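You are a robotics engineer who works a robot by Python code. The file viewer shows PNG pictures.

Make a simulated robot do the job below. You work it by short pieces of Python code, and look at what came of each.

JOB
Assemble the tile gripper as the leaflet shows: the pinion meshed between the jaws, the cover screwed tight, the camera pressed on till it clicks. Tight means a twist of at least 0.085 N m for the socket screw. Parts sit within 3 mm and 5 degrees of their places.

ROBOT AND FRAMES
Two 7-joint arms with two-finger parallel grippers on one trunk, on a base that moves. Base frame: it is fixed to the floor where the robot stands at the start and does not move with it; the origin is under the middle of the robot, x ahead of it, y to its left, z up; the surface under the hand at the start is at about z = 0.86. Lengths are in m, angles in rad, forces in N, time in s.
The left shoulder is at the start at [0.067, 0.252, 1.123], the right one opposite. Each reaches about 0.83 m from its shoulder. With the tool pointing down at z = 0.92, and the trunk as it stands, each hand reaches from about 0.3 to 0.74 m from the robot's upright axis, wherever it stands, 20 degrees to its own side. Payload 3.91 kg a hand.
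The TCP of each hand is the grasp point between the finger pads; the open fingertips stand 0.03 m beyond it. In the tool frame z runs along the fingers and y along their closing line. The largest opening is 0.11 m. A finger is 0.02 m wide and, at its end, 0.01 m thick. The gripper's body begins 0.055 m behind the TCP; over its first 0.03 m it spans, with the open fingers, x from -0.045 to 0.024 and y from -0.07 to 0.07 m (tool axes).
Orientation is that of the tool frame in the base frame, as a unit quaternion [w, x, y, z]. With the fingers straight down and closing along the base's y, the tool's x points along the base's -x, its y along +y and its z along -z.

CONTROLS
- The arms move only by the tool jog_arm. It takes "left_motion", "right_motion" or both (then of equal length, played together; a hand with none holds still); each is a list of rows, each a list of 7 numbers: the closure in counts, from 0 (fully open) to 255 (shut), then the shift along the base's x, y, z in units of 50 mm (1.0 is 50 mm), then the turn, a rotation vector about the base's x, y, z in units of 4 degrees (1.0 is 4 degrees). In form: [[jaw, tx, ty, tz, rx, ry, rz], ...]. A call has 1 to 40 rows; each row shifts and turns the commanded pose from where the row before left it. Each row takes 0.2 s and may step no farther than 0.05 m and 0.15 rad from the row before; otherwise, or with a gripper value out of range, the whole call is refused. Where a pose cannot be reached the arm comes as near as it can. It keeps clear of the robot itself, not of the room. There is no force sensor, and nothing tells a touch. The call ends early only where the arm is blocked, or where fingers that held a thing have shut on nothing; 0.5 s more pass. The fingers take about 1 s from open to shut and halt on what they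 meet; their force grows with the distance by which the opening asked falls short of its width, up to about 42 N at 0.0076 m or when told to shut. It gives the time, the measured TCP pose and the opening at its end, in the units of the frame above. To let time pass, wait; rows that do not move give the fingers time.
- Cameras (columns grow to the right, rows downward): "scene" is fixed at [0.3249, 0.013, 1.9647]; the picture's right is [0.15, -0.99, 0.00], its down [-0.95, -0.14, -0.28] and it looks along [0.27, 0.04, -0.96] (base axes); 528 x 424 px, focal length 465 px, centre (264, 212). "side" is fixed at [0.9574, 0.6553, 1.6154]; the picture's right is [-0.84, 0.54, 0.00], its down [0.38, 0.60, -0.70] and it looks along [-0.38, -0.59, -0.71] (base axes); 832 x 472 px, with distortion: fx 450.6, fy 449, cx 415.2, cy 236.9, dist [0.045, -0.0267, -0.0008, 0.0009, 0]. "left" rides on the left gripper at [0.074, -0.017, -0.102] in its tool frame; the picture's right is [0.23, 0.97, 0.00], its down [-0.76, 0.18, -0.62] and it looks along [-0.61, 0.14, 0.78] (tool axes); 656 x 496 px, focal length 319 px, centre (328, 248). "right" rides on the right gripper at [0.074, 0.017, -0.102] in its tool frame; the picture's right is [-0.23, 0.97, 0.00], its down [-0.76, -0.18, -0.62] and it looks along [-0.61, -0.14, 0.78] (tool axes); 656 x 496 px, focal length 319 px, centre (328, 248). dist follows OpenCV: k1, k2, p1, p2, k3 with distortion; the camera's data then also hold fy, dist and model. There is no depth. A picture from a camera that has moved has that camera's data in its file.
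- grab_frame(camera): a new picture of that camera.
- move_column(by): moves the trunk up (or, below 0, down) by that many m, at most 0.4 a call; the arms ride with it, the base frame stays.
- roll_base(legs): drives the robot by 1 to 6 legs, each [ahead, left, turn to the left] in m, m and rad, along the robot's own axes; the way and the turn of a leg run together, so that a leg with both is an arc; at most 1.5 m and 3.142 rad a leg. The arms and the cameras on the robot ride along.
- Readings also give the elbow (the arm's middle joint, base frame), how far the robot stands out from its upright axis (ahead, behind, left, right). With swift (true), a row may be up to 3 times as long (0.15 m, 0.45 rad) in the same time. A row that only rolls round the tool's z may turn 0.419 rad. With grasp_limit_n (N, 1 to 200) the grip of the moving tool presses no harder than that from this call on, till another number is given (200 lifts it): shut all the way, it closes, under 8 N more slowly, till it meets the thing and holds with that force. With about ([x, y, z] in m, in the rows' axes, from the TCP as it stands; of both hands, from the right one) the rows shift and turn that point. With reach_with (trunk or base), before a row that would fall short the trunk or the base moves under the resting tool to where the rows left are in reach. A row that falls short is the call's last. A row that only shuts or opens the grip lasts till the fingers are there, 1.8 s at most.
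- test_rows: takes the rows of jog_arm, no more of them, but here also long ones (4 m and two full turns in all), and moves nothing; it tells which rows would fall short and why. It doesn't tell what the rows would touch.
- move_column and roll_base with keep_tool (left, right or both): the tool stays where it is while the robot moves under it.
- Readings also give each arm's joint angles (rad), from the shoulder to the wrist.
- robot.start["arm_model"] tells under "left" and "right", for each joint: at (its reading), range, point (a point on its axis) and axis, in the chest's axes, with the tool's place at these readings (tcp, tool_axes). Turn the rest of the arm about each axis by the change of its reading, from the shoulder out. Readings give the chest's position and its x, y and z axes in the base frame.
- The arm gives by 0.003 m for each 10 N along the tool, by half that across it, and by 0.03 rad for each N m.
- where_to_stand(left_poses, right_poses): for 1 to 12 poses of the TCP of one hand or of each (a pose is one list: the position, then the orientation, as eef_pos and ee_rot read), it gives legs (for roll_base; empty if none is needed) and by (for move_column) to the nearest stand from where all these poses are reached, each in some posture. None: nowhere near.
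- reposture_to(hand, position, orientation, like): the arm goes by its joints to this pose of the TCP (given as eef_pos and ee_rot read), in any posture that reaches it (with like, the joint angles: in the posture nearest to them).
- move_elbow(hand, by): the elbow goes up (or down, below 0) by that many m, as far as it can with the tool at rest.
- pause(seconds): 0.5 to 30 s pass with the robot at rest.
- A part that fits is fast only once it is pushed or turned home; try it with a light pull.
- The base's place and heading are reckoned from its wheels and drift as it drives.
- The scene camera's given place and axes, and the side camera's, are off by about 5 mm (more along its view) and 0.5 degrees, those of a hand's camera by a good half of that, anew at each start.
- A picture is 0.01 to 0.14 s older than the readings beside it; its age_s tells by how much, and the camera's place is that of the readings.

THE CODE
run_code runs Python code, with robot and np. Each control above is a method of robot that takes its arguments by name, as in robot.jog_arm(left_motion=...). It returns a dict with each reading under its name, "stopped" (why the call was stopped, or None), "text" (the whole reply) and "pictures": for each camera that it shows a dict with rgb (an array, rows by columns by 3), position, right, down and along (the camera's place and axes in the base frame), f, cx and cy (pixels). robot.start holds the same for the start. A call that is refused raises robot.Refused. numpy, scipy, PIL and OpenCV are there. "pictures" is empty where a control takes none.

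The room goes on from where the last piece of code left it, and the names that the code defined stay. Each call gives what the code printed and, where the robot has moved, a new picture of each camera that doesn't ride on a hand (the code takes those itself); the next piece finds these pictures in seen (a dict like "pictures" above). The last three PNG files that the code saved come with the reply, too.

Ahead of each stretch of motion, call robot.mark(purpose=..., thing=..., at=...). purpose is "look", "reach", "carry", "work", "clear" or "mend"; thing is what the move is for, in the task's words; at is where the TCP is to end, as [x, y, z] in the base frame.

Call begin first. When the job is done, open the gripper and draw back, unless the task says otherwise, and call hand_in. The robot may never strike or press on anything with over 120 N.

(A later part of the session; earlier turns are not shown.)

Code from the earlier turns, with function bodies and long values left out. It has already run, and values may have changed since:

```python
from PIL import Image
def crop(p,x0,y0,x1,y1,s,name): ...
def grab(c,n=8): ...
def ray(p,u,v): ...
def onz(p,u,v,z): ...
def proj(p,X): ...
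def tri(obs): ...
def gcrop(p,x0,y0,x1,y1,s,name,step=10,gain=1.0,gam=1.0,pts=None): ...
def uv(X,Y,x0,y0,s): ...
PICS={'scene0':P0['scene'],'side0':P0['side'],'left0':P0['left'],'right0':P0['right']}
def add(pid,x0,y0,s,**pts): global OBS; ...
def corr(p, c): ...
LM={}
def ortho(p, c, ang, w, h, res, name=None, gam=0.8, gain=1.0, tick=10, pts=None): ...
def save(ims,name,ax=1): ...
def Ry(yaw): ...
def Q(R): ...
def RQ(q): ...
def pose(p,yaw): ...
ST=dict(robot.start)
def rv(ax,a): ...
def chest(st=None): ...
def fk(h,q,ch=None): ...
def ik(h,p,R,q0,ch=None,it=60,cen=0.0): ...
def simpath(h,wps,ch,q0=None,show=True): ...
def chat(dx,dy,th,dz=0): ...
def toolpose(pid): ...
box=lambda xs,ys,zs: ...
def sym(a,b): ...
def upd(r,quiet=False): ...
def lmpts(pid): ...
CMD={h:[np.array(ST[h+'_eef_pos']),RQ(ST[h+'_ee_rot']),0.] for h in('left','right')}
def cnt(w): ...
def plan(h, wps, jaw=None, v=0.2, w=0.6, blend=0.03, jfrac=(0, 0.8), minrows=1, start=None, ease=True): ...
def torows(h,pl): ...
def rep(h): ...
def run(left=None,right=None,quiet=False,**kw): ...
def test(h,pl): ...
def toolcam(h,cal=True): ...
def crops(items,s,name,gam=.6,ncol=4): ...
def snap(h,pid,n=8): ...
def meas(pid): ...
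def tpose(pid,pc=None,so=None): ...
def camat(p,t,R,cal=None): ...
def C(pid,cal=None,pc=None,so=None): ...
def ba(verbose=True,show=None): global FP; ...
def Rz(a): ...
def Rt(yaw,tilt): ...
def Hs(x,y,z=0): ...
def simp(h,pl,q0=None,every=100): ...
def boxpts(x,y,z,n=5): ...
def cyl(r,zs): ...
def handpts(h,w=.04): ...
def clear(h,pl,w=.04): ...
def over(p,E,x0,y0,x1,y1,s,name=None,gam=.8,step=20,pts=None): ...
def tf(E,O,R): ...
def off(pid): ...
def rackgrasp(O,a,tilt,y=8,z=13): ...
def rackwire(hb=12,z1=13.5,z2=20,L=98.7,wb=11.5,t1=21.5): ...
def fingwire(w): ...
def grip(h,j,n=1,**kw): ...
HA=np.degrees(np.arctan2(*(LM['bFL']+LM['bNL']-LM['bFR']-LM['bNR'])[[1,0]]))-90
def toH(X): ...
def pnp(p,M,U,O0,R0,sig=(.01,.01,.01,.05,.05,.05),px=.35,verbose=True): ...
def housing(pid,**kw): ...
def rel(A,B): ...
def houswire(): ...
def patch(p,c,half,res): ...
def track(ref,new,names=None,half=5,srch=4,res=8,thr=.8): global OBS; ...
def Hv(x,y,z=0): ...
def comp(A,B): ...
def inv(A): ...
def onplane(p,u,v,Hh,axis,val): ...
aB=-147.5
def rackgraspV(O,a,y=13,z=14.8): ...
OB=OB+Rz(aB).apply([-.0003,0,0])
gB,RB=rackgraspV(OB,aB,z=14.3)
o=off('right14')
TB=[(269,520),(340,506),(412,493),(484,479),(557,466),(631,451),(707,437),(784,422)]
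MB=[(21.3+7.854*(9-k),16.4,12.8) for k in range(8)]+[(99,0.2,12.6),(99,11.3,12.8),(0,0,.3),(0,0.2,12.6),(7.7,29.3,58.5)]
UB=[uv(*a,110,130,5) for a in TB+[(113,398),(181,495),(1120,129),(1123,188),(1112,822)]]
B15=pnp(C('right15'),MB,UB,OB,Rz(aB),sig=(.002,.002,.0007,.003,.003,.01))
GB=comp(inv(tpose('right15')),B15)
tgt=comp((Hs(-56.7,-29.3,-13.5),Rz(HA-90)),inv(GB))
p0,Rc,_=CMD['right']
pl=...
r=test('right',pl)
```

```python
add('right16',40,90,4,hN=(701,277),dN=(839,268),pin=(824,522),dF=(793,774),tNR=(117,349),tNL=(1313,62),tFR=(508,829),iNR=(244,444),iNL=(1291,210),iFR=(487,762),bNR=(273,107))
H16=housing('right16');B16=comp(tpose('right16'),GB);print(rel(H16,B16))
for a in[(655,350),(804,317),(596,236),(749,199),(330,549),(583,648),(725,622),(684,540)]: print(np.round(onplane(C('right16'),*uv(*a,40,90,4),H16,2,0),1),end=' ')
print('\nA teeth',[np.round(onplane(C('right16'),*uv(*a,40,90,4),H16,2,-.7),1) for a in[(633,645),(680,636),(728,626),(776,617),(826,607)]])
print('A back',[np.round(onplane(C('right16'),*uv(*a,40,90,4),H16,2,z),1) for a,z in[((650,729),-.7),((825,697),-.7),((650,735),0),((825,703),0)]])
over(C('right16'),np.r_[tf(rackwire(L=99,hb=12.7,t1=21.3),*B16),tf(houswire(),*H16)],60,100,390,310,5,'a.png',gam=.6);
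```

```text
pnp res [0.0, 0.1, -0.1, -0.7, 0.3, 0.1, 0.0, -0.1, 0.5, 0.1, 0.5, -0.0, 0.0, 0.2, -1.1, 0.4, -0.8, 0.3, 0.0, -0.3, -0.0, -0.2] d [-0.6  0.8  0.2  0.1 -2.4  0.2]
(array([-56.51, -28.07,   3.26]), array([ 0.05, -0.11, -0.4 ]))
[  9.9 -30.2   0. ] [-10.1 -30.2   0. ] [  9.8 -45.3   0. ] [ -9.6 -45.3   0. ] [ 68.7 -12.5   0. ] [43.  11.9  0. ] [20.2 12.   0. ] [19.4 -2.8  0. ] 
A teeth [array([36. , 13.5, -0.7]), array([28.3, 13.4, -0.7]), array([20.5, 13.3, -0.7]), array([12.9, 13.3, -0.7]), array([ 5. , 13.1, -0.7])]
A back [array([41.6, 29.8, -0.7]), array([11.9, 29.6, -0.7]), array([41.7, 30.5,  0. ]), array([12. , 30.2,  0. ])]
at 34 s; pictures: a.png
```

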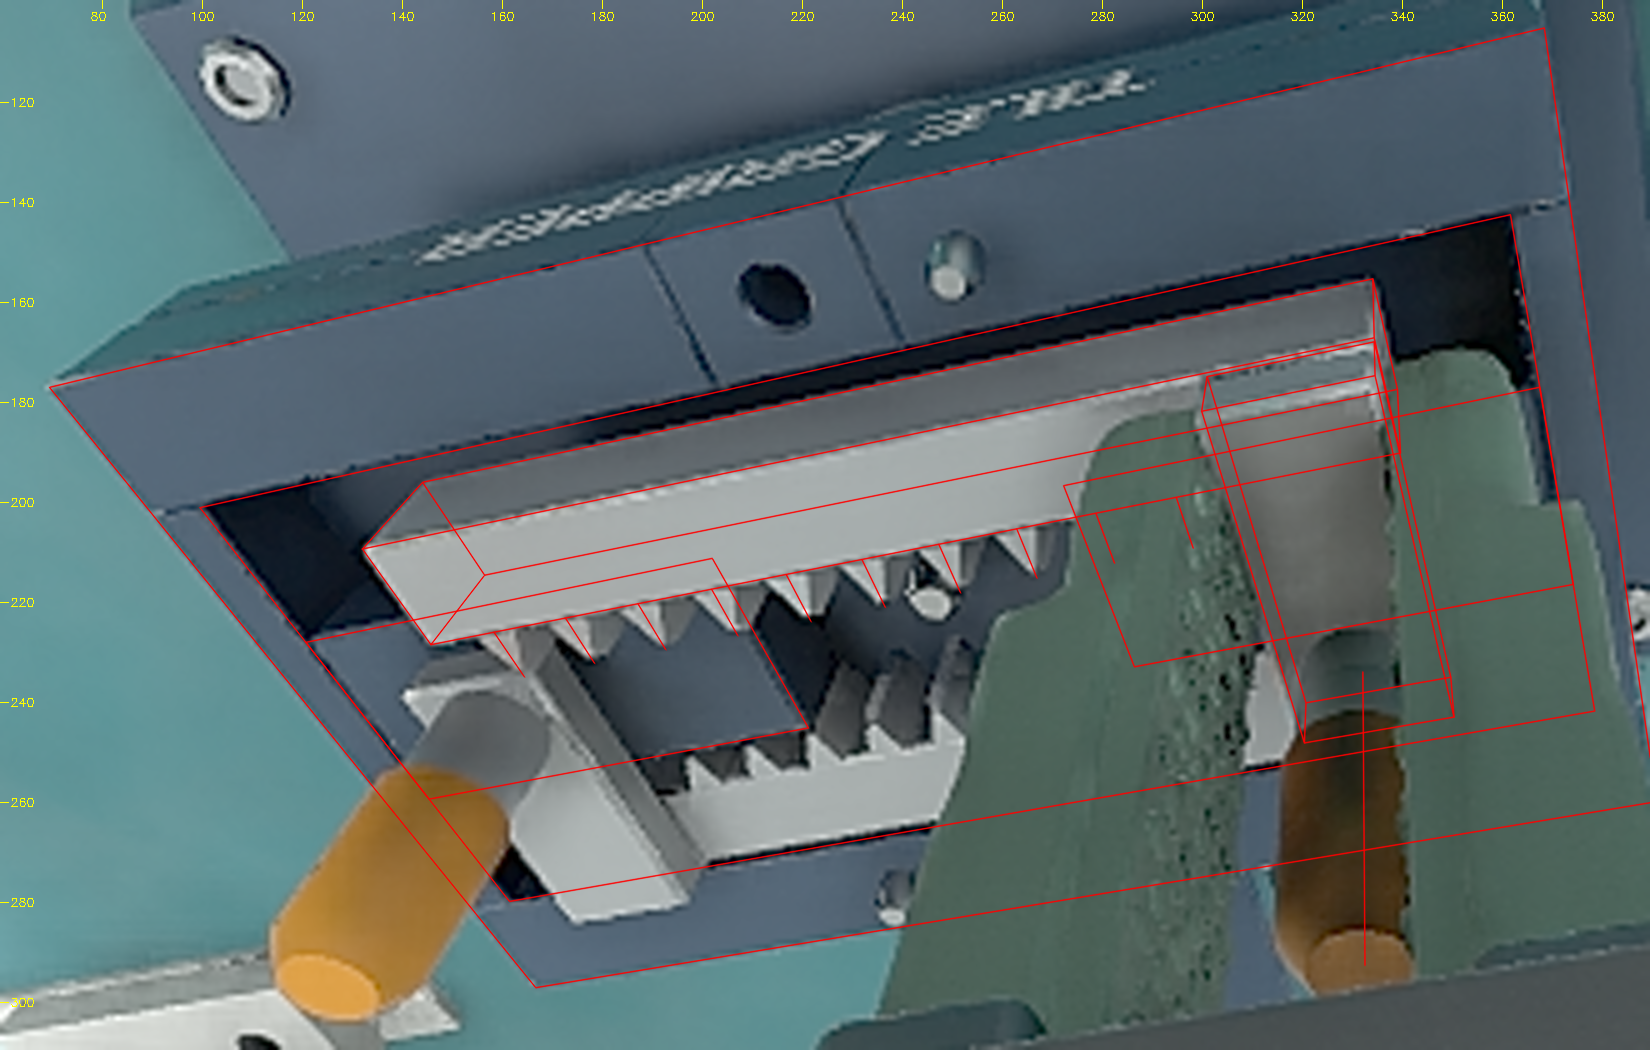

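```python
p0,Rc,_=CMD['right']
run(right=plan('right',[(p0+Hv(-.6,-1.1,-2.2),Rz(.4)*Rc)],v=.012))
snap('right','right17');track('right16','right17');H_=housing('right17');e=rel(H_,comp(tpose('right17'),GB));print(e)
p0,Rc,_=CMD['right']
d=np.array([-57.1,-29.2])-e[0][:2]
if abs(d[1])<1:
    Rn=Rz(-e[1][2]*.8)*Rc
    run(right=[(255,p0+Hv(d[0],d[1],-.2),Rn),(255,p0+Hv(d[0],d[1],-1.2),Rn),(255,p0+Hv(d[0],d[1],-e[0][2]-2.5),Rn)])
    snap('right','right18');track('right16','right18');H_=housing('right18');e=rel(H_,comp(tpose('right18'),GB));print(e)
    gcrop(PICS['right18'],40,90,420,320,4,'a.png',step=20,gam=.7)
```

```text
right t 34.2 pos [522.2  35.4 972.7] -cmd [-0.5  0.2 -1.5] rot err mrad [-0.6 -4.3 -2.6] w 0.0155 q [2.423, 0.188, -1.78, 1.99, -1.299, 1.316, -1.159] chest [0.2067, 0.0249, 1.1314]
Traceback (most recent call last):
  File "code38", line 4, in <module>
    snap('right','right17');track('right16','right17');H_=housing('right17');e=rel(H_,comp(tpose('right17'),GB));print(e)
                            ~~~~~^^^^^^^^^^^^^^^^^^^^^
  File "code28", line 11, in track
    c=onz(a,o[2],o[3],LM[o[1]][2])
                      ~~^^^^^^
KeyError: 'iNR'
at 34 s; pictures: scene, side
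```

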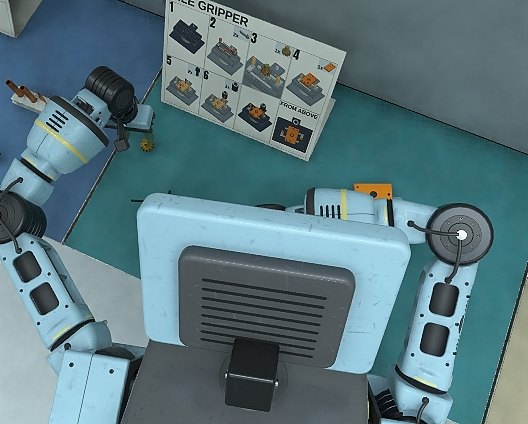

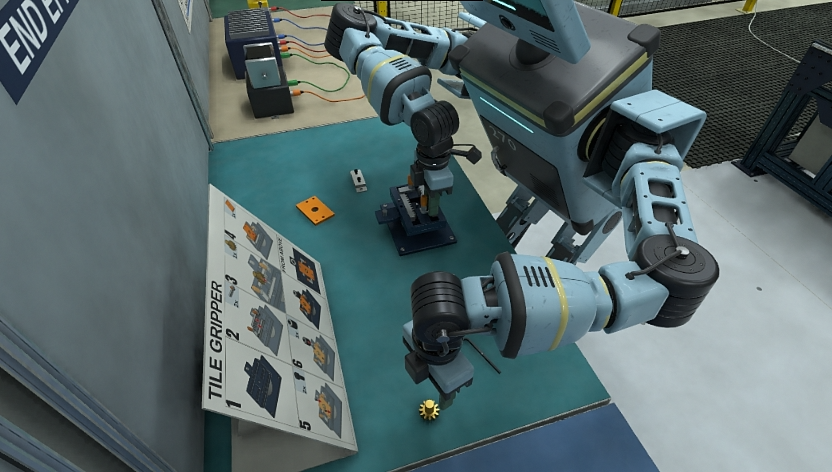

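```python
LM['iNR']=Hs(70,-29.9,0)
track('right16','right17');H_=housing('right17');e=rel(H_,comp(tpose('right17'),GB));print(e)
p0,Rc,_=CMD['right']
d=np.array([-57.1,-29.2])-e[0][:2]
if abs(d[1])<1:
    Rn=Rz(-e[1][2]*.8)*Rc
    run(right=[(255,p0+Hv(d[0],d[1],-.1),Rn),(255,p0+Hv(d[0],d[1],-1.0),Rn),(255,p0+Hv(d[0],d[1],-e[0][2]-2.5),Rn)])
    snap('right','right18');track('right16','right18');H_=housing('right18');e=rel(H_,comp(tpose('right18'),GB));print(e)
    gcrop(PICS['right18'],40,90,420,320,4,'a.png',step=20,gam=.7)
```

```text
track {'hN': 0.96, 'dN': 0.95, 'pin': 0.59, 'dF': 0.85, 'tNR': 0.92, 'tNL': 0.78, 'tFR': 0.94, 'iNR': 0.96, 'iNL': 0.97, 'iFR': 0.96, 'bNR': 0.94}
pnp res [-0.0, 0.2, 0.2, -0.6, -0.0, 0.1, 0.7, 0.1, 0.3, 0.2, -1.0, 0.4, -0.1, 0.2, -0.1, -0.4, -0.1, -0.3] d [-1.   0.9 -0.7  0.8 -3.5  1.1]
(array([-57.18, -29.88,   1.64]), array([ 0.06, -0.03,  0.14]))
right t 35.0 pos [524.4  34.6 973.2] -cmd [ 1.1 -0.3  3.1] rot err mrad [-0.8 -6.3 -0.7] w 0.0155 q [2.421, 0.188, -1.78, 1.988, -1.302, 1.318, -1.162] chest [0.2062, 0.0247, 1.1315]
track {'hN': 0.97, 'dN': 0.91, 'pin': 0.56, 'dF': 0.86, 'tNR': 0.95, 'tNL': 0.87, 'tFR': 0.86, 'iNR': 0.96, 'iNL': 0.95, 'iFR': 0.93, 'bNR': 0.97}
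pnp res [-0.0, 0.2, 0.1, -0.9, -0.0, -0.1, 0.7, 0.1, 0.4, -0.1, 0.3, 0.3, -0.8, 0.4, -0.6, 0.6, -0.1, -0.3, -0.1, -0.3] d [-0.3  0.4 -0.4  0.3 -4.   0.5]
(array([-57.01, -28.75,   1.51]), array([ 0.15, -0.09,  0.14]))
at 35 s; pictures: scene, side, a.png
```

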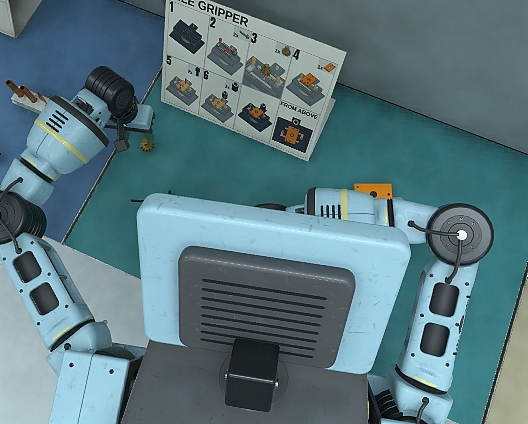

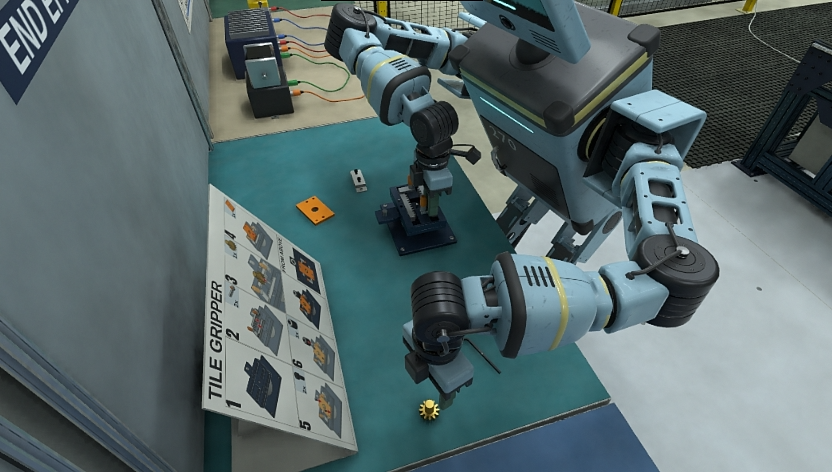

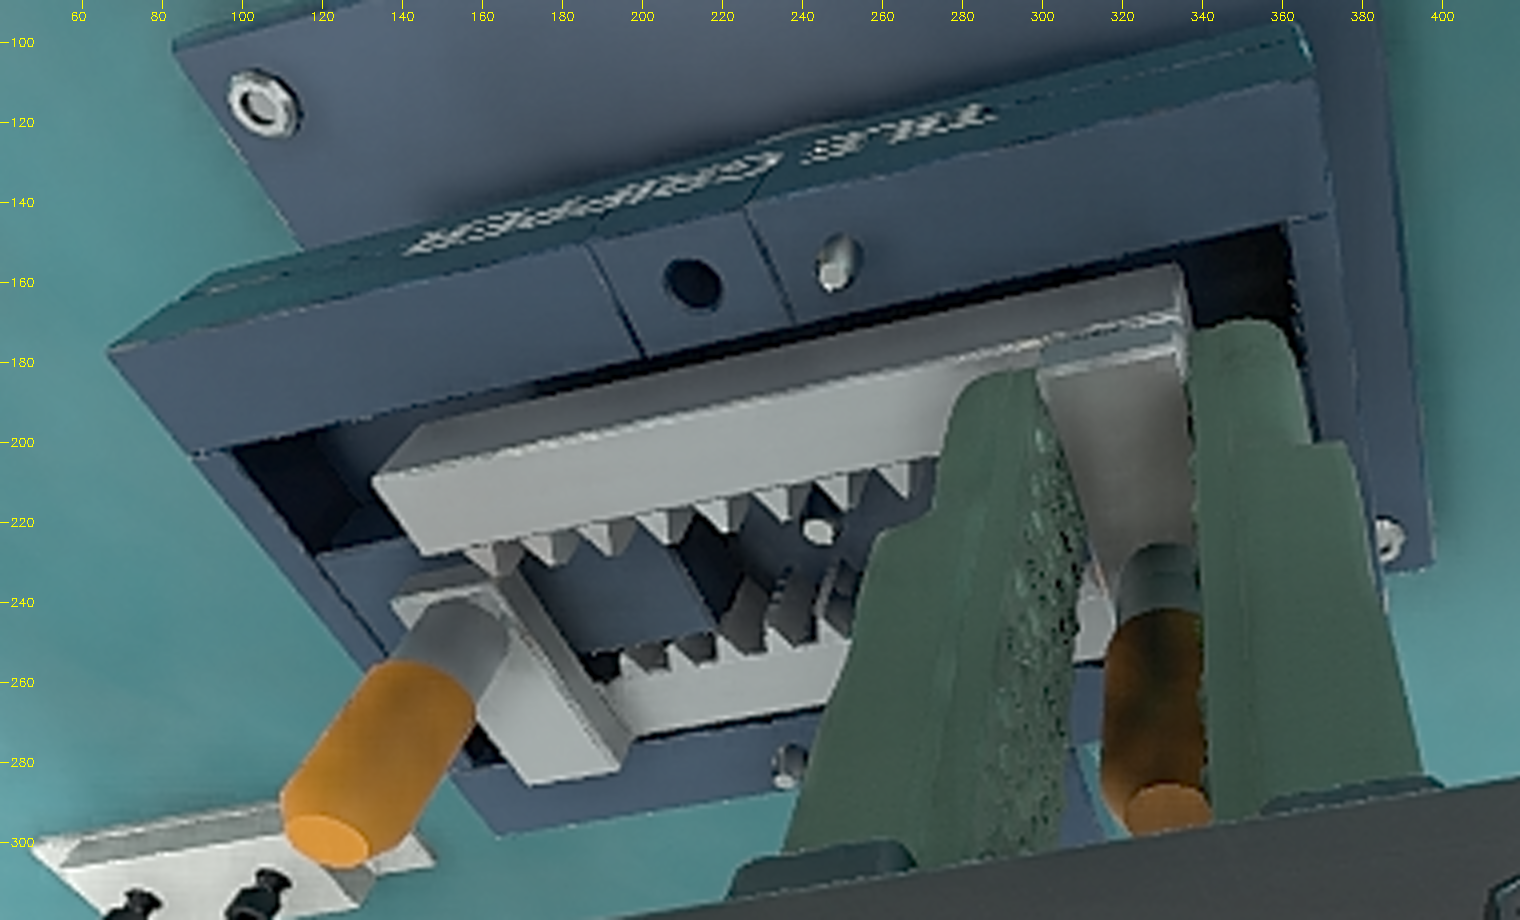

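```python
p0,Rc,_=CMD['right']
Rn=Rz(-.1)*Rc
run(right=[(255,p0+Hv(0,-.3,3.6),Rn),(255,p0+Hv(0,-.65,3.8),Rn),(255,p0+Hv(0,-.65,3.2),Rn),(255,p0+Hv(0,-.65,2.0),Rn)])
snap('right','right19');track('right16','right19');H_=housing('right19');e=rel(H_,comp(tpose('right19'),GB));print(e)
crops([(PICS[k],100,135,270,75) for k in('right17','right18','right19')],5,'a.png',ncol=1)
```

```text
right t 36.0 pos [521.5  35.5 973. ] -cmd [-1.2  0.4  0.9] rot err mrad [-0.6 -4.3  1.1] w 0.0155 q [2.421, 0.187, -1.778, 1.99, -1.302, 1.316, -1.155] chest [0.2067, 0.0248, 1.1314]
track {'hN': 0.95, 'dN': 0.9, 'pin': 0.56, 'dF': 0.9, 'tNR': 0.83, 'tNL': 0.82, 'tFR': 0.92, 'iNR': 0.98, 'iNL': 0.92, 'iFR': 0.94, 'bNR': 0.95}
pnp res [-0.3, 0.1, 0.1, -0.5, 0.1, -0.2, 0.7, 0.1, 0.1, -0.0, 0.4, 0.3, -1.2, 0.3, -0.0, 0.4, -0.2, -0.4, -0.1, -0.2] d [-0.5  0.1 -0.7 -1.2 -4.4  0.6]
(array([-57.99, -30.46,   1.22]), array([0.  , 0.01, 0.14]))
at 36 s; pictures: scene, side, t.png, a.png
```

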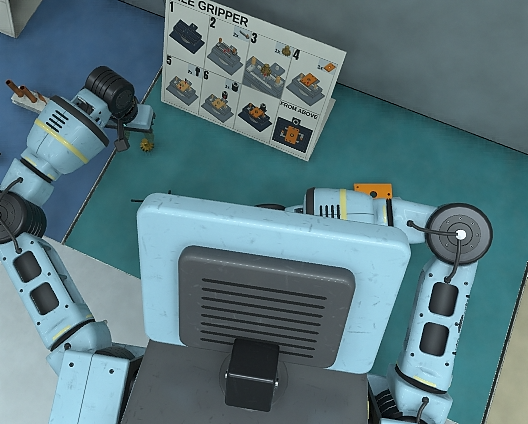

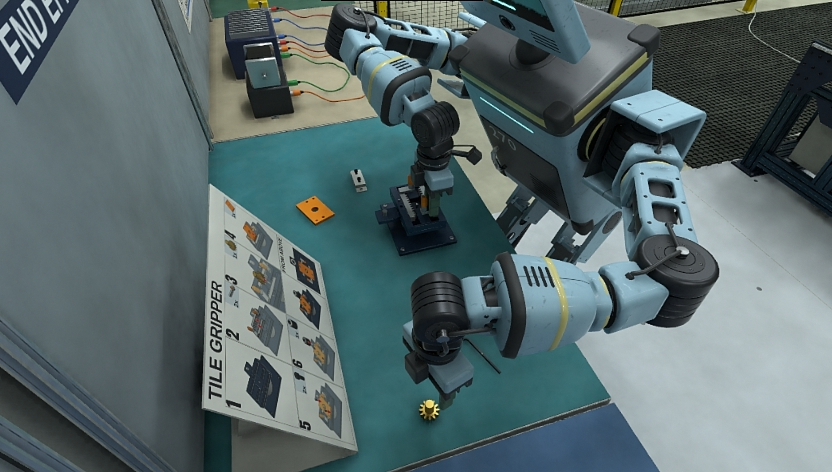

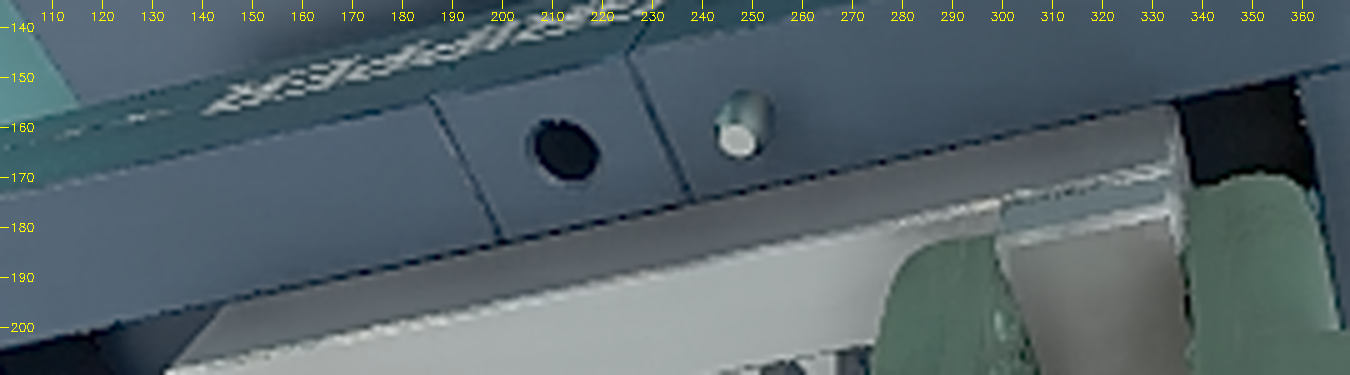

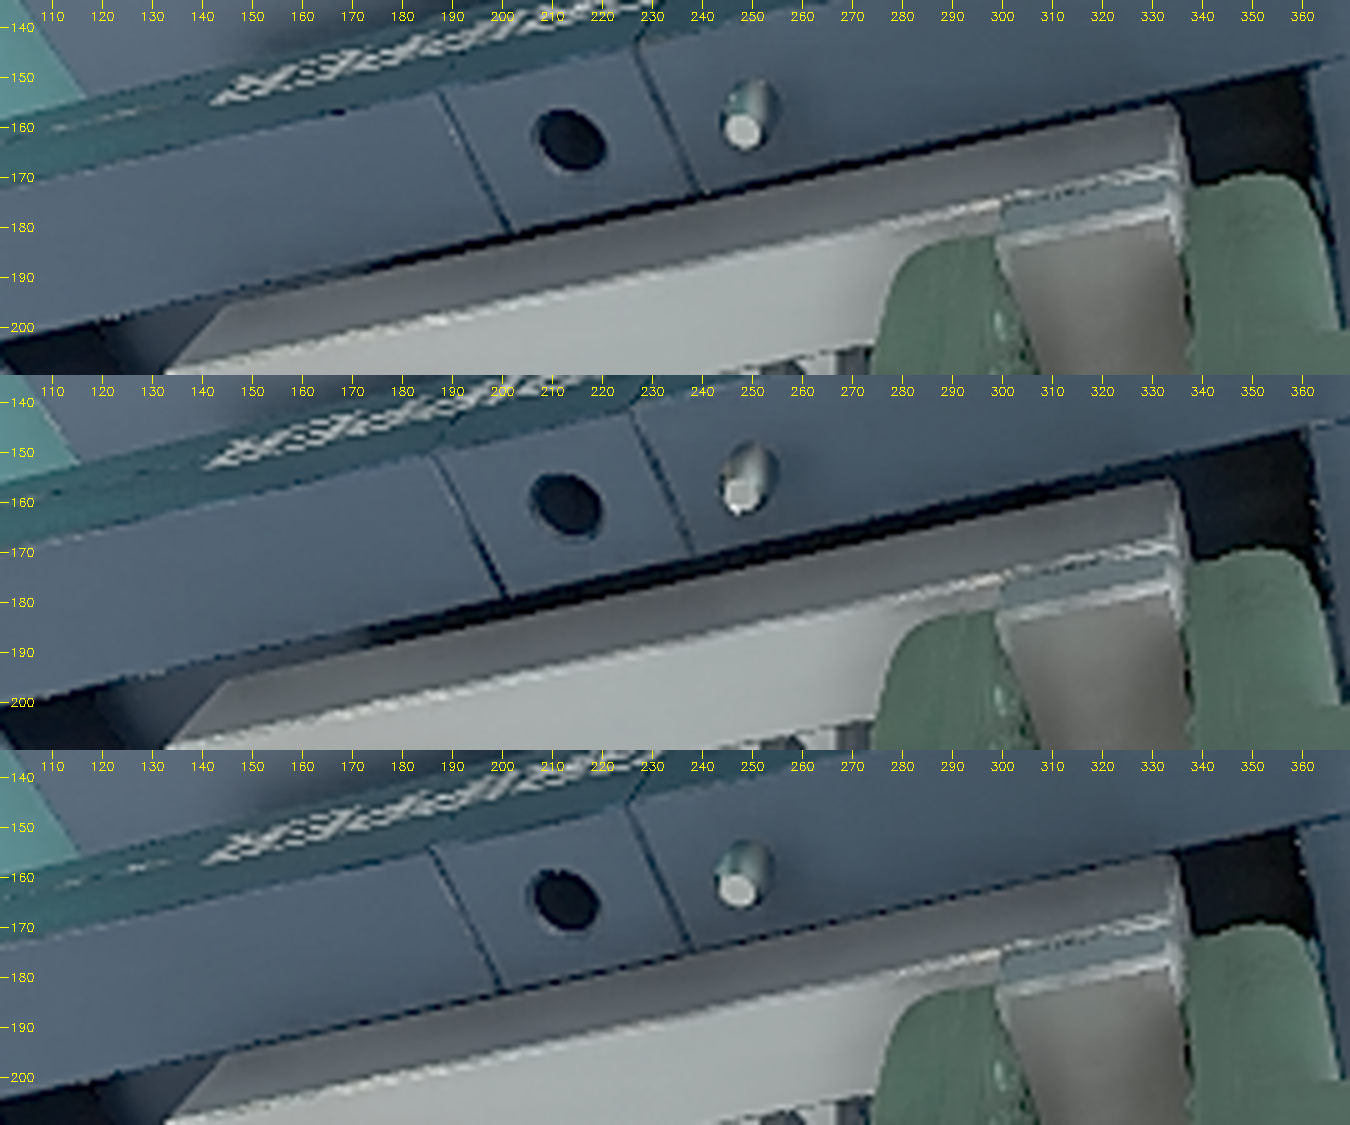

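```python
p0,Rc,_=CMD['right']
run(right=[(255,p0+Hv(.8*k/3,1.1*k/3,0),Rc) for k in(1,2,3)])
snap('right','right20');track('right16','right20');H_=housing('right20',verbose=False);e=rel(H_,comp(tpose('right20'),GB));print(e)
def crops(items,s,name,gam=.6,ncol=4,step=10):
    ims=[]
    for p,x0,y0,w,h,*rest in items:
        gcrop(p,x0,y0,x0+w,y0+h,s,'/tmp/t.bmp',gam=gam,step=step,pts=rest[0] if rest else None);ims.append(np.array(Image.open('/tmp/t.bmp')))
    while len(ims)%ncol: ims.append(np.zeros_like(ims[0]))
    save([np.concatenate(ims[i:i+ncol],1) for i in range(0,len(ims),ncol)],name,0)
crops([(PICS[k],100,135,270,75) for k in('right19','right20')],5,'a.png',ncol=1)
```

```text
right t 36.6 pos [523.6  34.6 971.7] -cmd [ 0.1  0.6 -0.4] rot err mrad [ 1.7 -2.6 -3.2] w 0.0155 q [2.417, 0.194, -1.78, 1.991, -1.3, 1.318, -1.161] chest [0.2063, 0.025, 1.1314]
track {'hN': 0.96, 'dN': 0.93, 'pin': 0.59, 'dF': 0.88, 'tNR': 0.95, 'tNL': 0.76, 'tFR': 0.94, 'iNR': 0.95, 'iNL': 0.96, 'iFR': 0.95, 'bNR': 0.93}
(array([-55.79, -29.55,   0.5 ]), array([-0.1 , -0.05,  0.  ]))
at 37 s; pictures: scene, side, a.png
```

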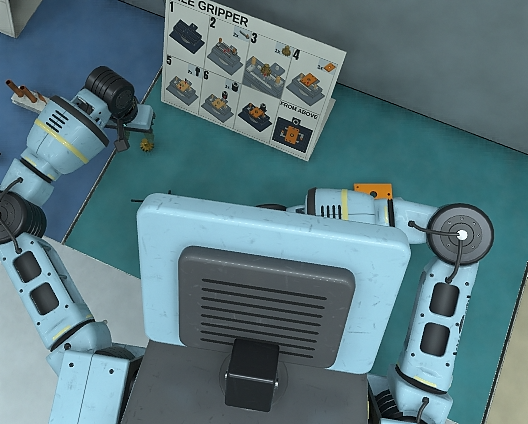

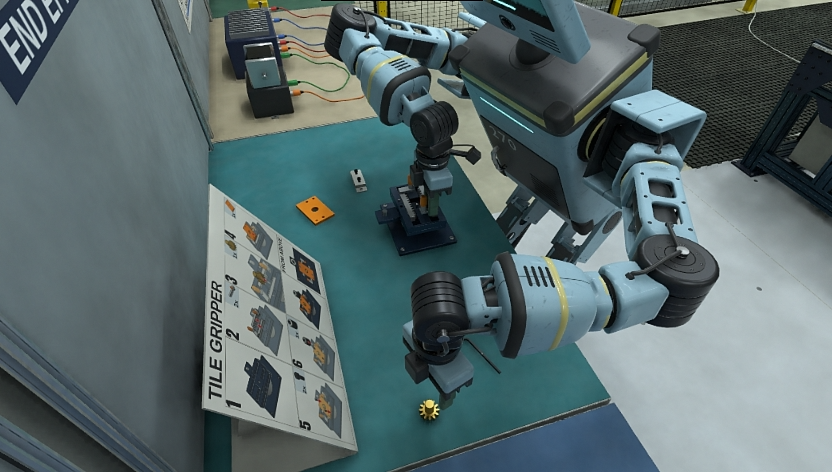

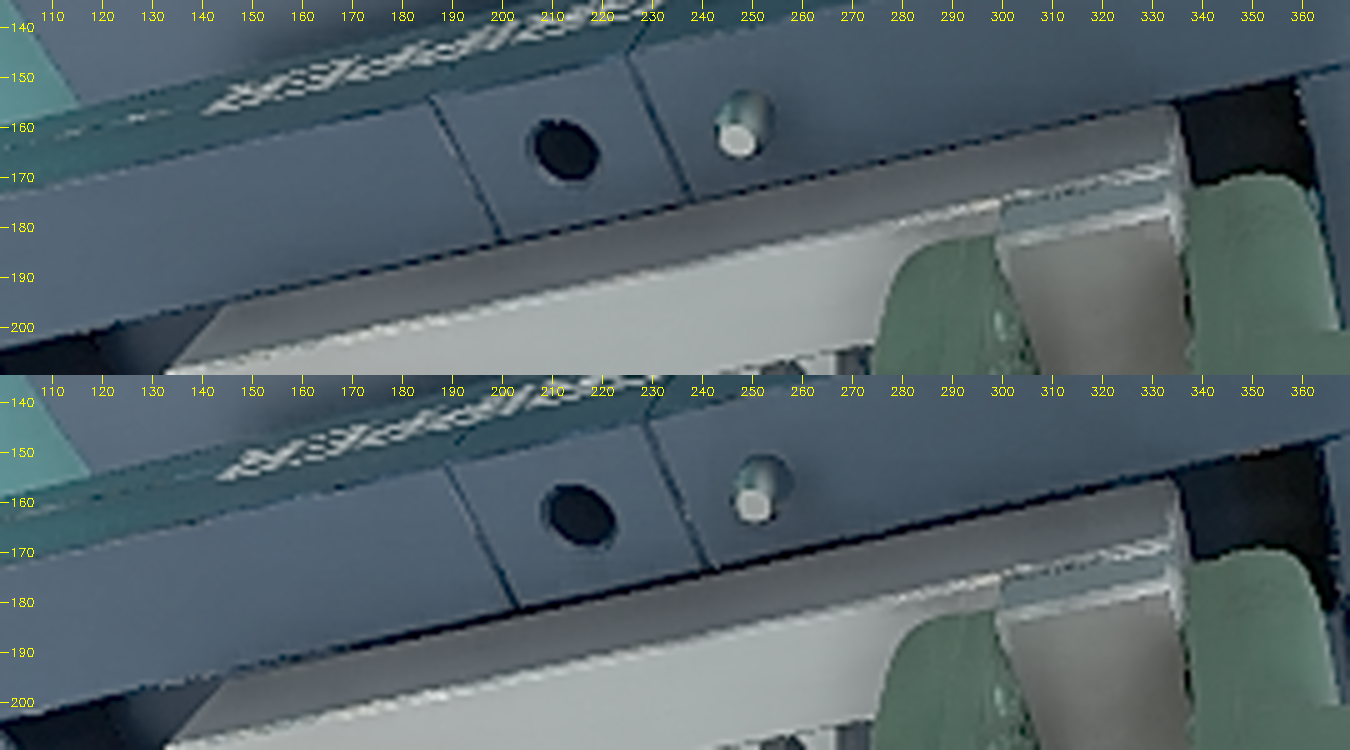

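```python
p0,Rc,_=CMD['right']
run(right=plan('right',[(p0+Hv(-.5,-.1,-4),Rc)],v=.012))
if ST['right_eef_pos'][2]-CMD['right'][0][2]<.0015:
    run(right=plan('right',[(p0+Hv(-1.3,-.1,-12.6),Rc)],v=.025))
snap('right','right21');track('right20','right21');H_=housing('right21');e=rel(H_,comp(tpose('right21'),GB));print(e)
gcrop(PICS['right21'],40,100,400,320,4,'a.png',step=20,gam=.7)
```

```text
right t 37.3 pos [522.1  35.2 969.3] -cmd [-1.5  0.7  1.2] rot err mrad [ 0.2  1.6 -3.2] w 0.0155 q [2.41, 0.192, -1.785, 1.991, -1.309, 1.312, -1.157] chest [0.2064, 0.025, 1.1314]
right t 38.0 pos [523.8  36.4 961.2] -cmd [0.  1.1 1.7] rot err mrad [-2.  -0.1 -0.9] w 0.0155 q [2.396, 0.183, -1.799, 1.99, -1.328, 1.302, -1.15] chest [0.2064, 0.025, 1.1314]
track {'hN': 0.96, 'dN': 0.83, 'dF': 0.62, 'tNR': 0.95, 'tFR': 0.95, 'iNR': 0.96, 'iNL': 0.84, 'iFR': 0.91, 'bNR': 0.95}
pnp res [-0.0, -0.1, 0.4, -0.5, 0.1, -0.1, 0.4, 0.7, -0.8, 0.3, -0.5, 0.5, 0.4, -0.4, 0.0, -0.3] d [ 0.2  1.7  1.  -0.2 -3.6  1.1]
(array([-57.5 , -29.44, -12.46]), array([-0.12, -0.14, -0.02]))
at 38 s; pictures: scene, side, a.png
```

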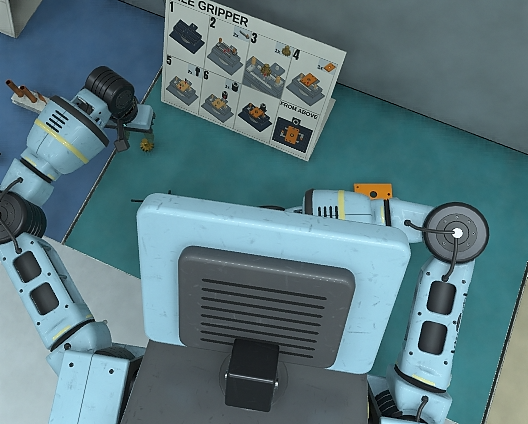

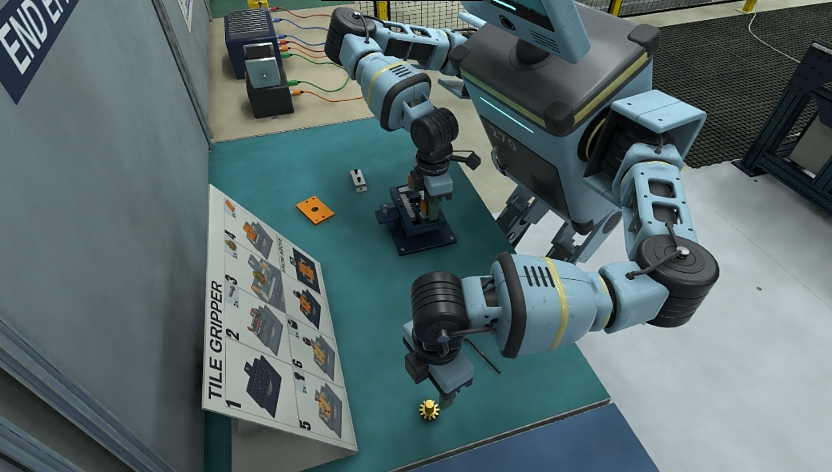

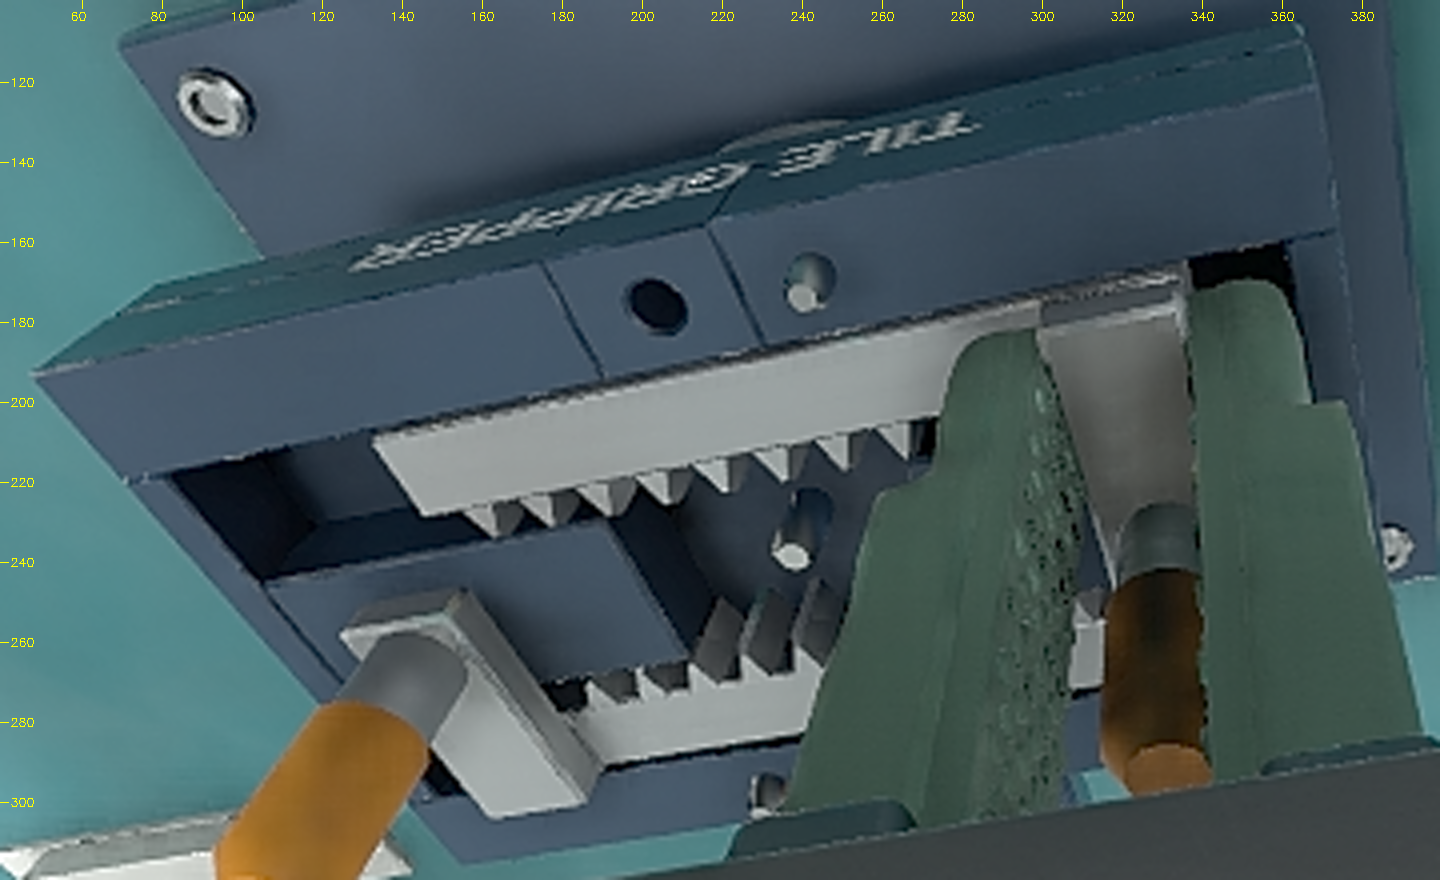

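```python
add('right21',40,100,4,pin=(791,555),tNL=(1314,86),dN=(803,297))
H_=housing('right21')
for z in(-.5,-1.2):
    XB=np.array([onplane(C('right21'),*uv(*a,110,130,5),H_,2,z) for a in TB]);XA=np.array([onplane(C('right21'),*uv(*a,40,100,4),H_,2,z) for a in[(587,680),(638,670),(690,660),(742,651),(795,641)]])
    print(z,np.round(XB[:,:2],1).tolist(),np.round(XA[:,:2],1).tolist(),'offB',(XB[:,0]-(4.5-np.arange(8))*7.854).mean(),'offA',(XA[:,0]-(4.5-np.arange(5))*7.854).mean())
ang=H_[1].as_euler('xyz',degrees=True)[2]+90
ortho(C('right21'),H_[0]+[0,0,-.001],ang,100,70,12,'a.png',gam=.6,tick=5,pts=[((k-4.5)*7.854,s*y) for k in range(10) for s in(-1,1) for y in(13,18)])
L2=C('left2')
ims=[ortho(L2,[.763,.386,z],0,50,50,12,tick=5) for z in(.872,.892)]
save(ims,'b.png');gcrop(PICS['left2'],285,115,360,195,10,'c.png')
```

```text
pnp res [-0.2, -0.1, 0.4, -0.1, 0.1, 0.2, -0.7, 0.2, -1.9, 0.5, 0.2, -0.8, -0.2, 0.0, 0.5, 0.4, 0.7, -0.2, 0.0, -0.1] d [ 0.3  1.1  0.1 -3.8 -2.8  0.1]
-0.5 [[35.3, -12.4], [27.3, -12.4], [19.3, -12.3], [11.4, -12.3], [3.5, -12.2], [-4.4, -12.3], [-12.4, -12.2], [-20.4, -12.2]] [[36.1, 13.2], [28.2, 13.0], [20.3, 12.8], [12.5, 12.8], [4.7, 12.7]] offB -0.40514624826967394 offA 0.7299808918063131
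-1.2 [[35.9, -12.0], [27.8, -12.0], [19.8, -11.9], [11.8, -11.9], [3.9, -11.8], [-4.1, -11.9], [-12.1, -11.8], [-20.1, -11.8]] [[36.7, 13.7], [28.7, 13.5], [20.8, 13.3], [13.0, 13.3], [5.0, 13.2]] offB 0.0014042763436745709 offA 1.2050971645236626
at 38 s; pictures: a.png, b.png, c.png
```

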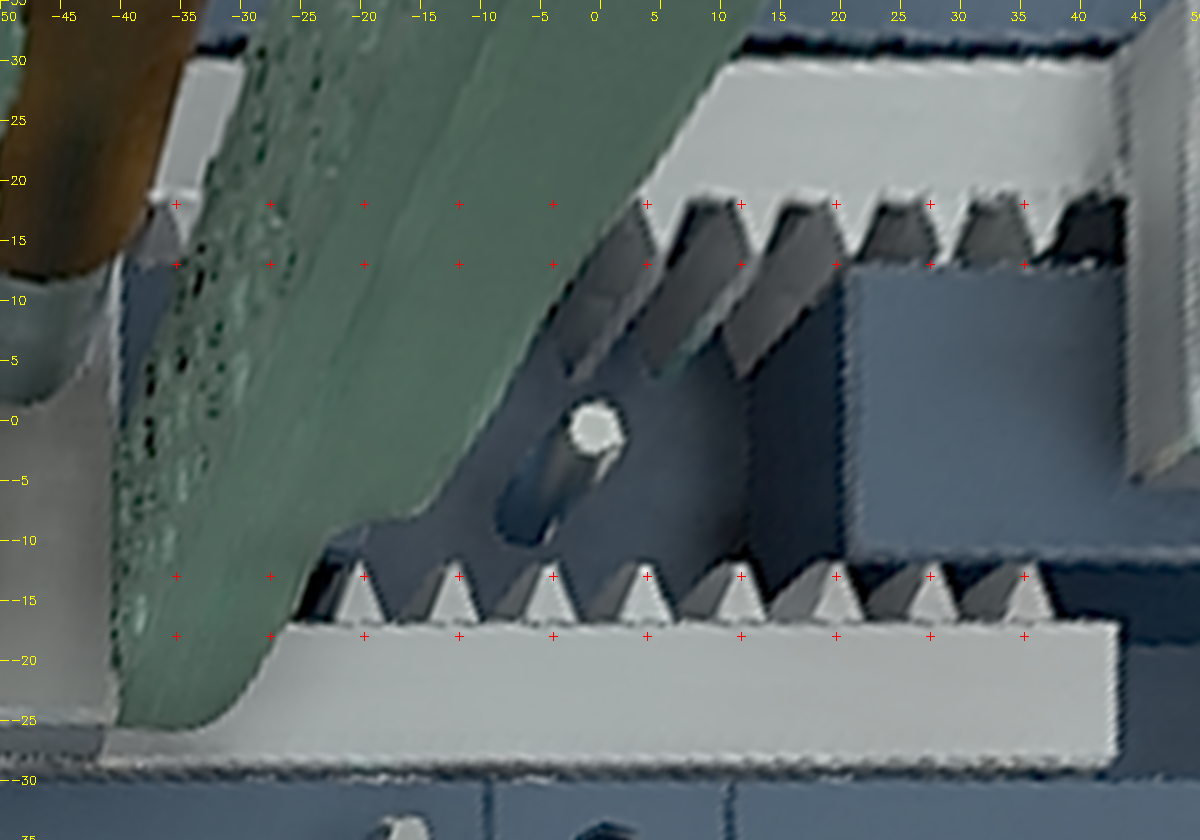

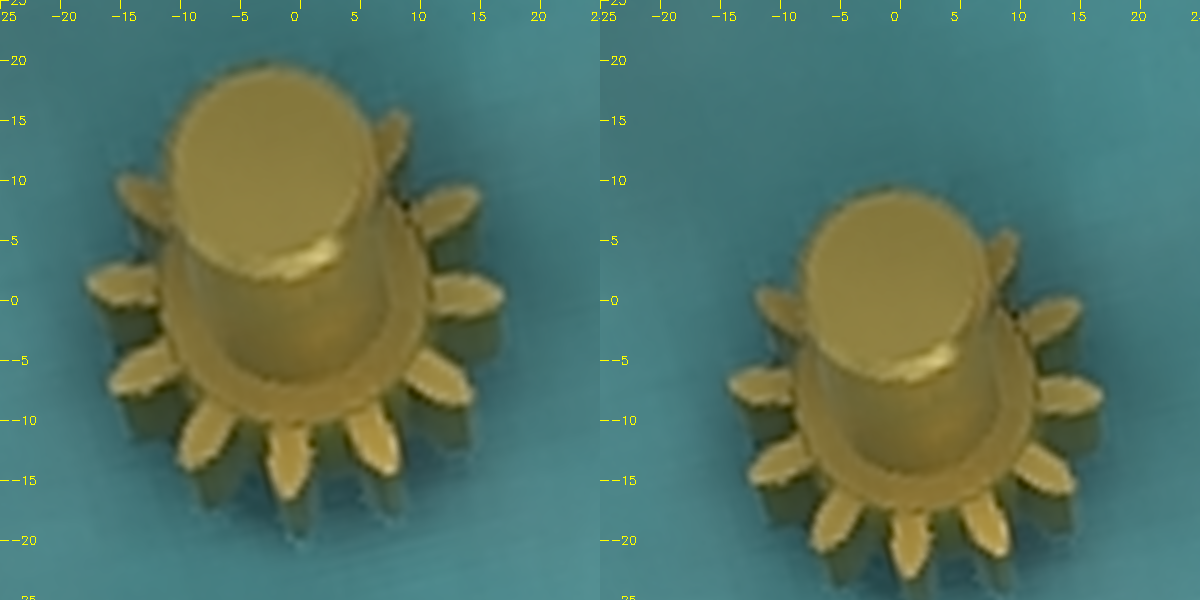

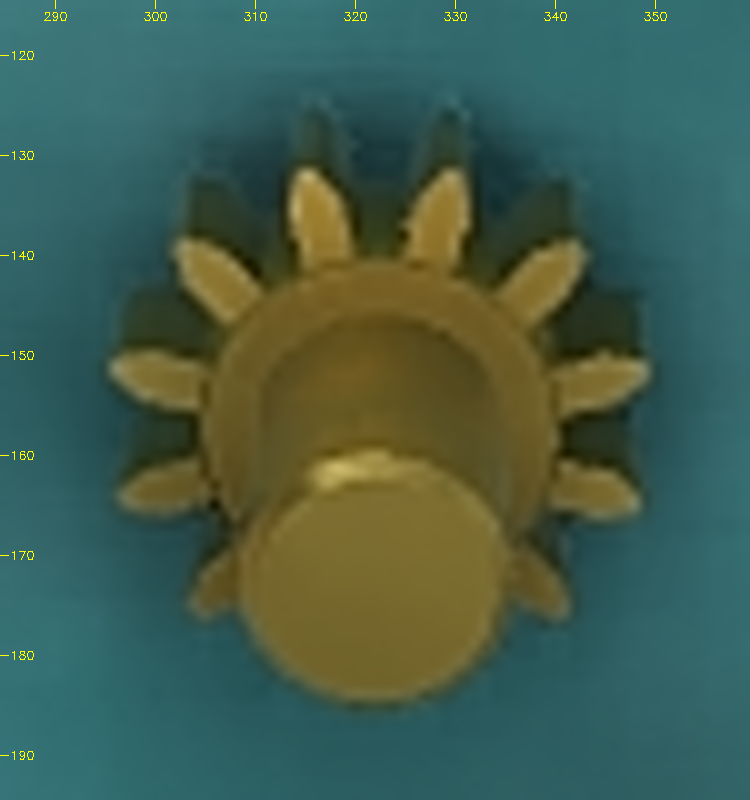

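```python
p0,Rc,_=CMD['right']
robot.mark(purpose='clear',thing='second jaw',at=[float(x) for x in p0+[0,0,.07]])
run(right=[(255,p0+[0,0,.0008],Rc),(cnt(.022),p0+[0,0,.0008],Rc)])
aC=np.degrees(np.arctan2(*(LM['chR']-LM['chL'])[[1,0]]));print(aC,LM['cc'])
gC=np.array([LM['cc'][0],LM['cc'][1],.892])
plr=plan('right',[(p0+Hv(0,-1,12),Rc,.06),(p0+Hv(0,-6,72),Rc,.15),([.62,-.1,1.04],Ry(0)),(gC+[0,0,.07],Ry(aC+90)),(gC+[0,0,.03],Ry(aC+90),.12)],jaw=0,jfrac=(.25,.8))
gP=np.array([.7638,.3864,.907]);oL=off('left2');print(oL[0],oL[1].as_rotvec())
pll=plan('left',[(gP-oL[0]+[0,0,.02],Ry(0)),(gP-oL[0],Ry(0))],jaw=cnt(.032),minrows=len(plr)-2)
r=test('right',plr)
if 'every row' in r['text']:
    robot.mark(purpose='reach',thing='pinion (left hand) and cover (right hand)',at=[float(x) for x in gP])
    pchk=grab('left',2);print('pinion unchanged',np.abs(pchk['f32'][120:190,290:355].mean(2)-PICS['left2']['f32'][120:190,290:355].mean(2)).mean())
    run(left=pll,right=plr)
    snap('left','left3');snap('right','right22');print(off('left3')[0],off('right22')[0])
    gcrop(PICS['left3'],260,140,390,260,8,'a.png');gcrop(PICS['right22'],170,70,490,290,4,'b.png',step=20,pts=lmpts('right22'))
```

```text
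right t 38.7 pos [524.4  36.9 961.2] -cmd [0.6 1.6 0.9] rot err mrad [-0.  -0.4 -3.2] w 0.0228 q [2.396, 0.183, -1.796, 1.986, -1.326, 1.304, -1.154] chest [0.2067, 0.0248, 1.1314]
-81.80896945924432 [ 0.71454802 -0.19683741  0.86806422]
Traceback (most recent call last):
  File "code44", line 8, in <module>
    gP=np.array([.7638,.3864,.907]);oL=off('left2');print(oL[0],oL[1].as_rotvec())
                                       ~~~^^^^^^^^^
  File "code22", line 3, in off
    t,R=tpose(pid);c=PICS[pid]['cmd'];return t-c[0],R*c[1].inv()
                     ~~~~~~~~~^^^^^^^
KeyError: 'cmd'
at 39 s; pictures: scene, side
```

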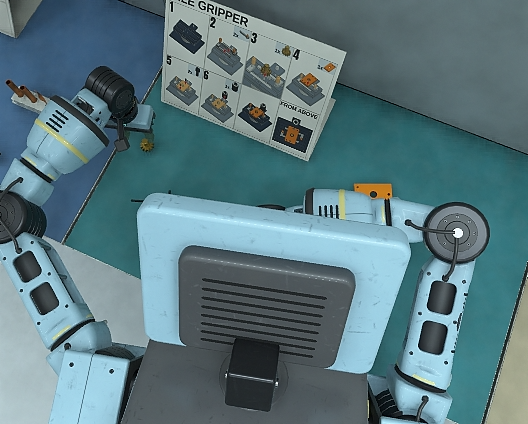

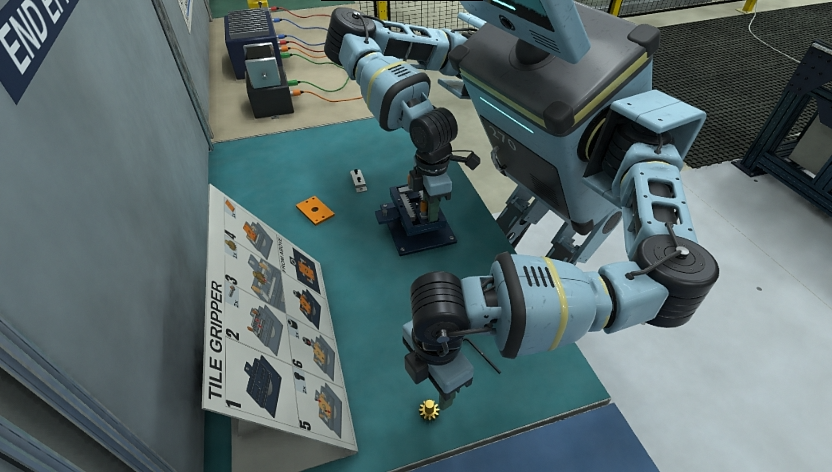

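```python
PICS['left2']['cmd']=list(CMD['left']);oL=off('left2');print(oL[0],oL[1].as_rotvec());rep('left')
pll=plan('left',[(gP-oL[0]+[0,0,.02],Ry(0)),(gP-oL[0],Ry(0))],jaw=cnt(.034),minrows=len(plr)-2)
r=test('right',plr)
snap('left','left2b')
def gold(p):
    im=p['f32'];m=(im[...,0]>im[...,2]*1.6)&(im[...,0]>40);m[260:]=0;m[:,:250]=0;m[:,420:]=0;ys,xs=np.nonzero(m);return np.array([xs.mean(),ys.mean()])
dd=gold(PICS['left2b'])-gold(PICS['left2']);print('pinion px shift',dd)
if 'every row' in r['text'] and np.abs(dd).max()<4:
    robot.mark(purpose='reach',thing='pinion (left hand) and cover (right hand)',at=[float(x) for x in gP])
    run(left=pll,right=plr)
    snap('left','left3');snap('right','right22');print(off('left3')[0],off('right22')[0])
    gcrop(PICS['left3'],260,140,390,260,8,'a.png');gcrop(PICS['right22'],170,70,490,290,4,'b.png',step=20,pts=lmpts('right22'))
```

```text
[-0.00111305  0.00231111 -0.00087032] [ 0.00161157 -0.00093327  0.00636019]
left t 38.7 pos [753.7 386.6 964.4] -cmd [-1.3  2.6 -0.6] rot err mrad [ 0. -2.  6.] w 0.0494 q [2.149, 0.852, -1.623, 1.346, 1.623, -1.599, 0.504] chest [0.2067, 0.0248, 1.1314]
15 every row is in reach
pinion px shift [ 0.40448924 -0.37939074]
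left t 42.2 pos [766.3 385.5 907.5] -cmd [ 1.4  1.4 -0.4] rot err mrad [ 2.  2. -4.] w 0.0352 q [2.047, 0.815, -1.63, 1.278, 1.581, -1.503, 0.466] chest [0.2065, 0.0249, 1.1315]
right t 42.2 pos [ 715.3 -196.1  921.5] -cmd [ 0.8  0.7 -0.5] rot err mrad [-2.  -0.1 -0.8] w 0.1097 q [2.204, 0.672, -1.817, 1.59, -1.461, 1.415, -2.396] chest [0.2065, 0.0249, 1.1315]
[ 0.00202905  0.00120082 -0.00019977] [0.00012421 0.00088464 0.00023888]
at 42 s; pictures: scene, side, a.png, b.png
```

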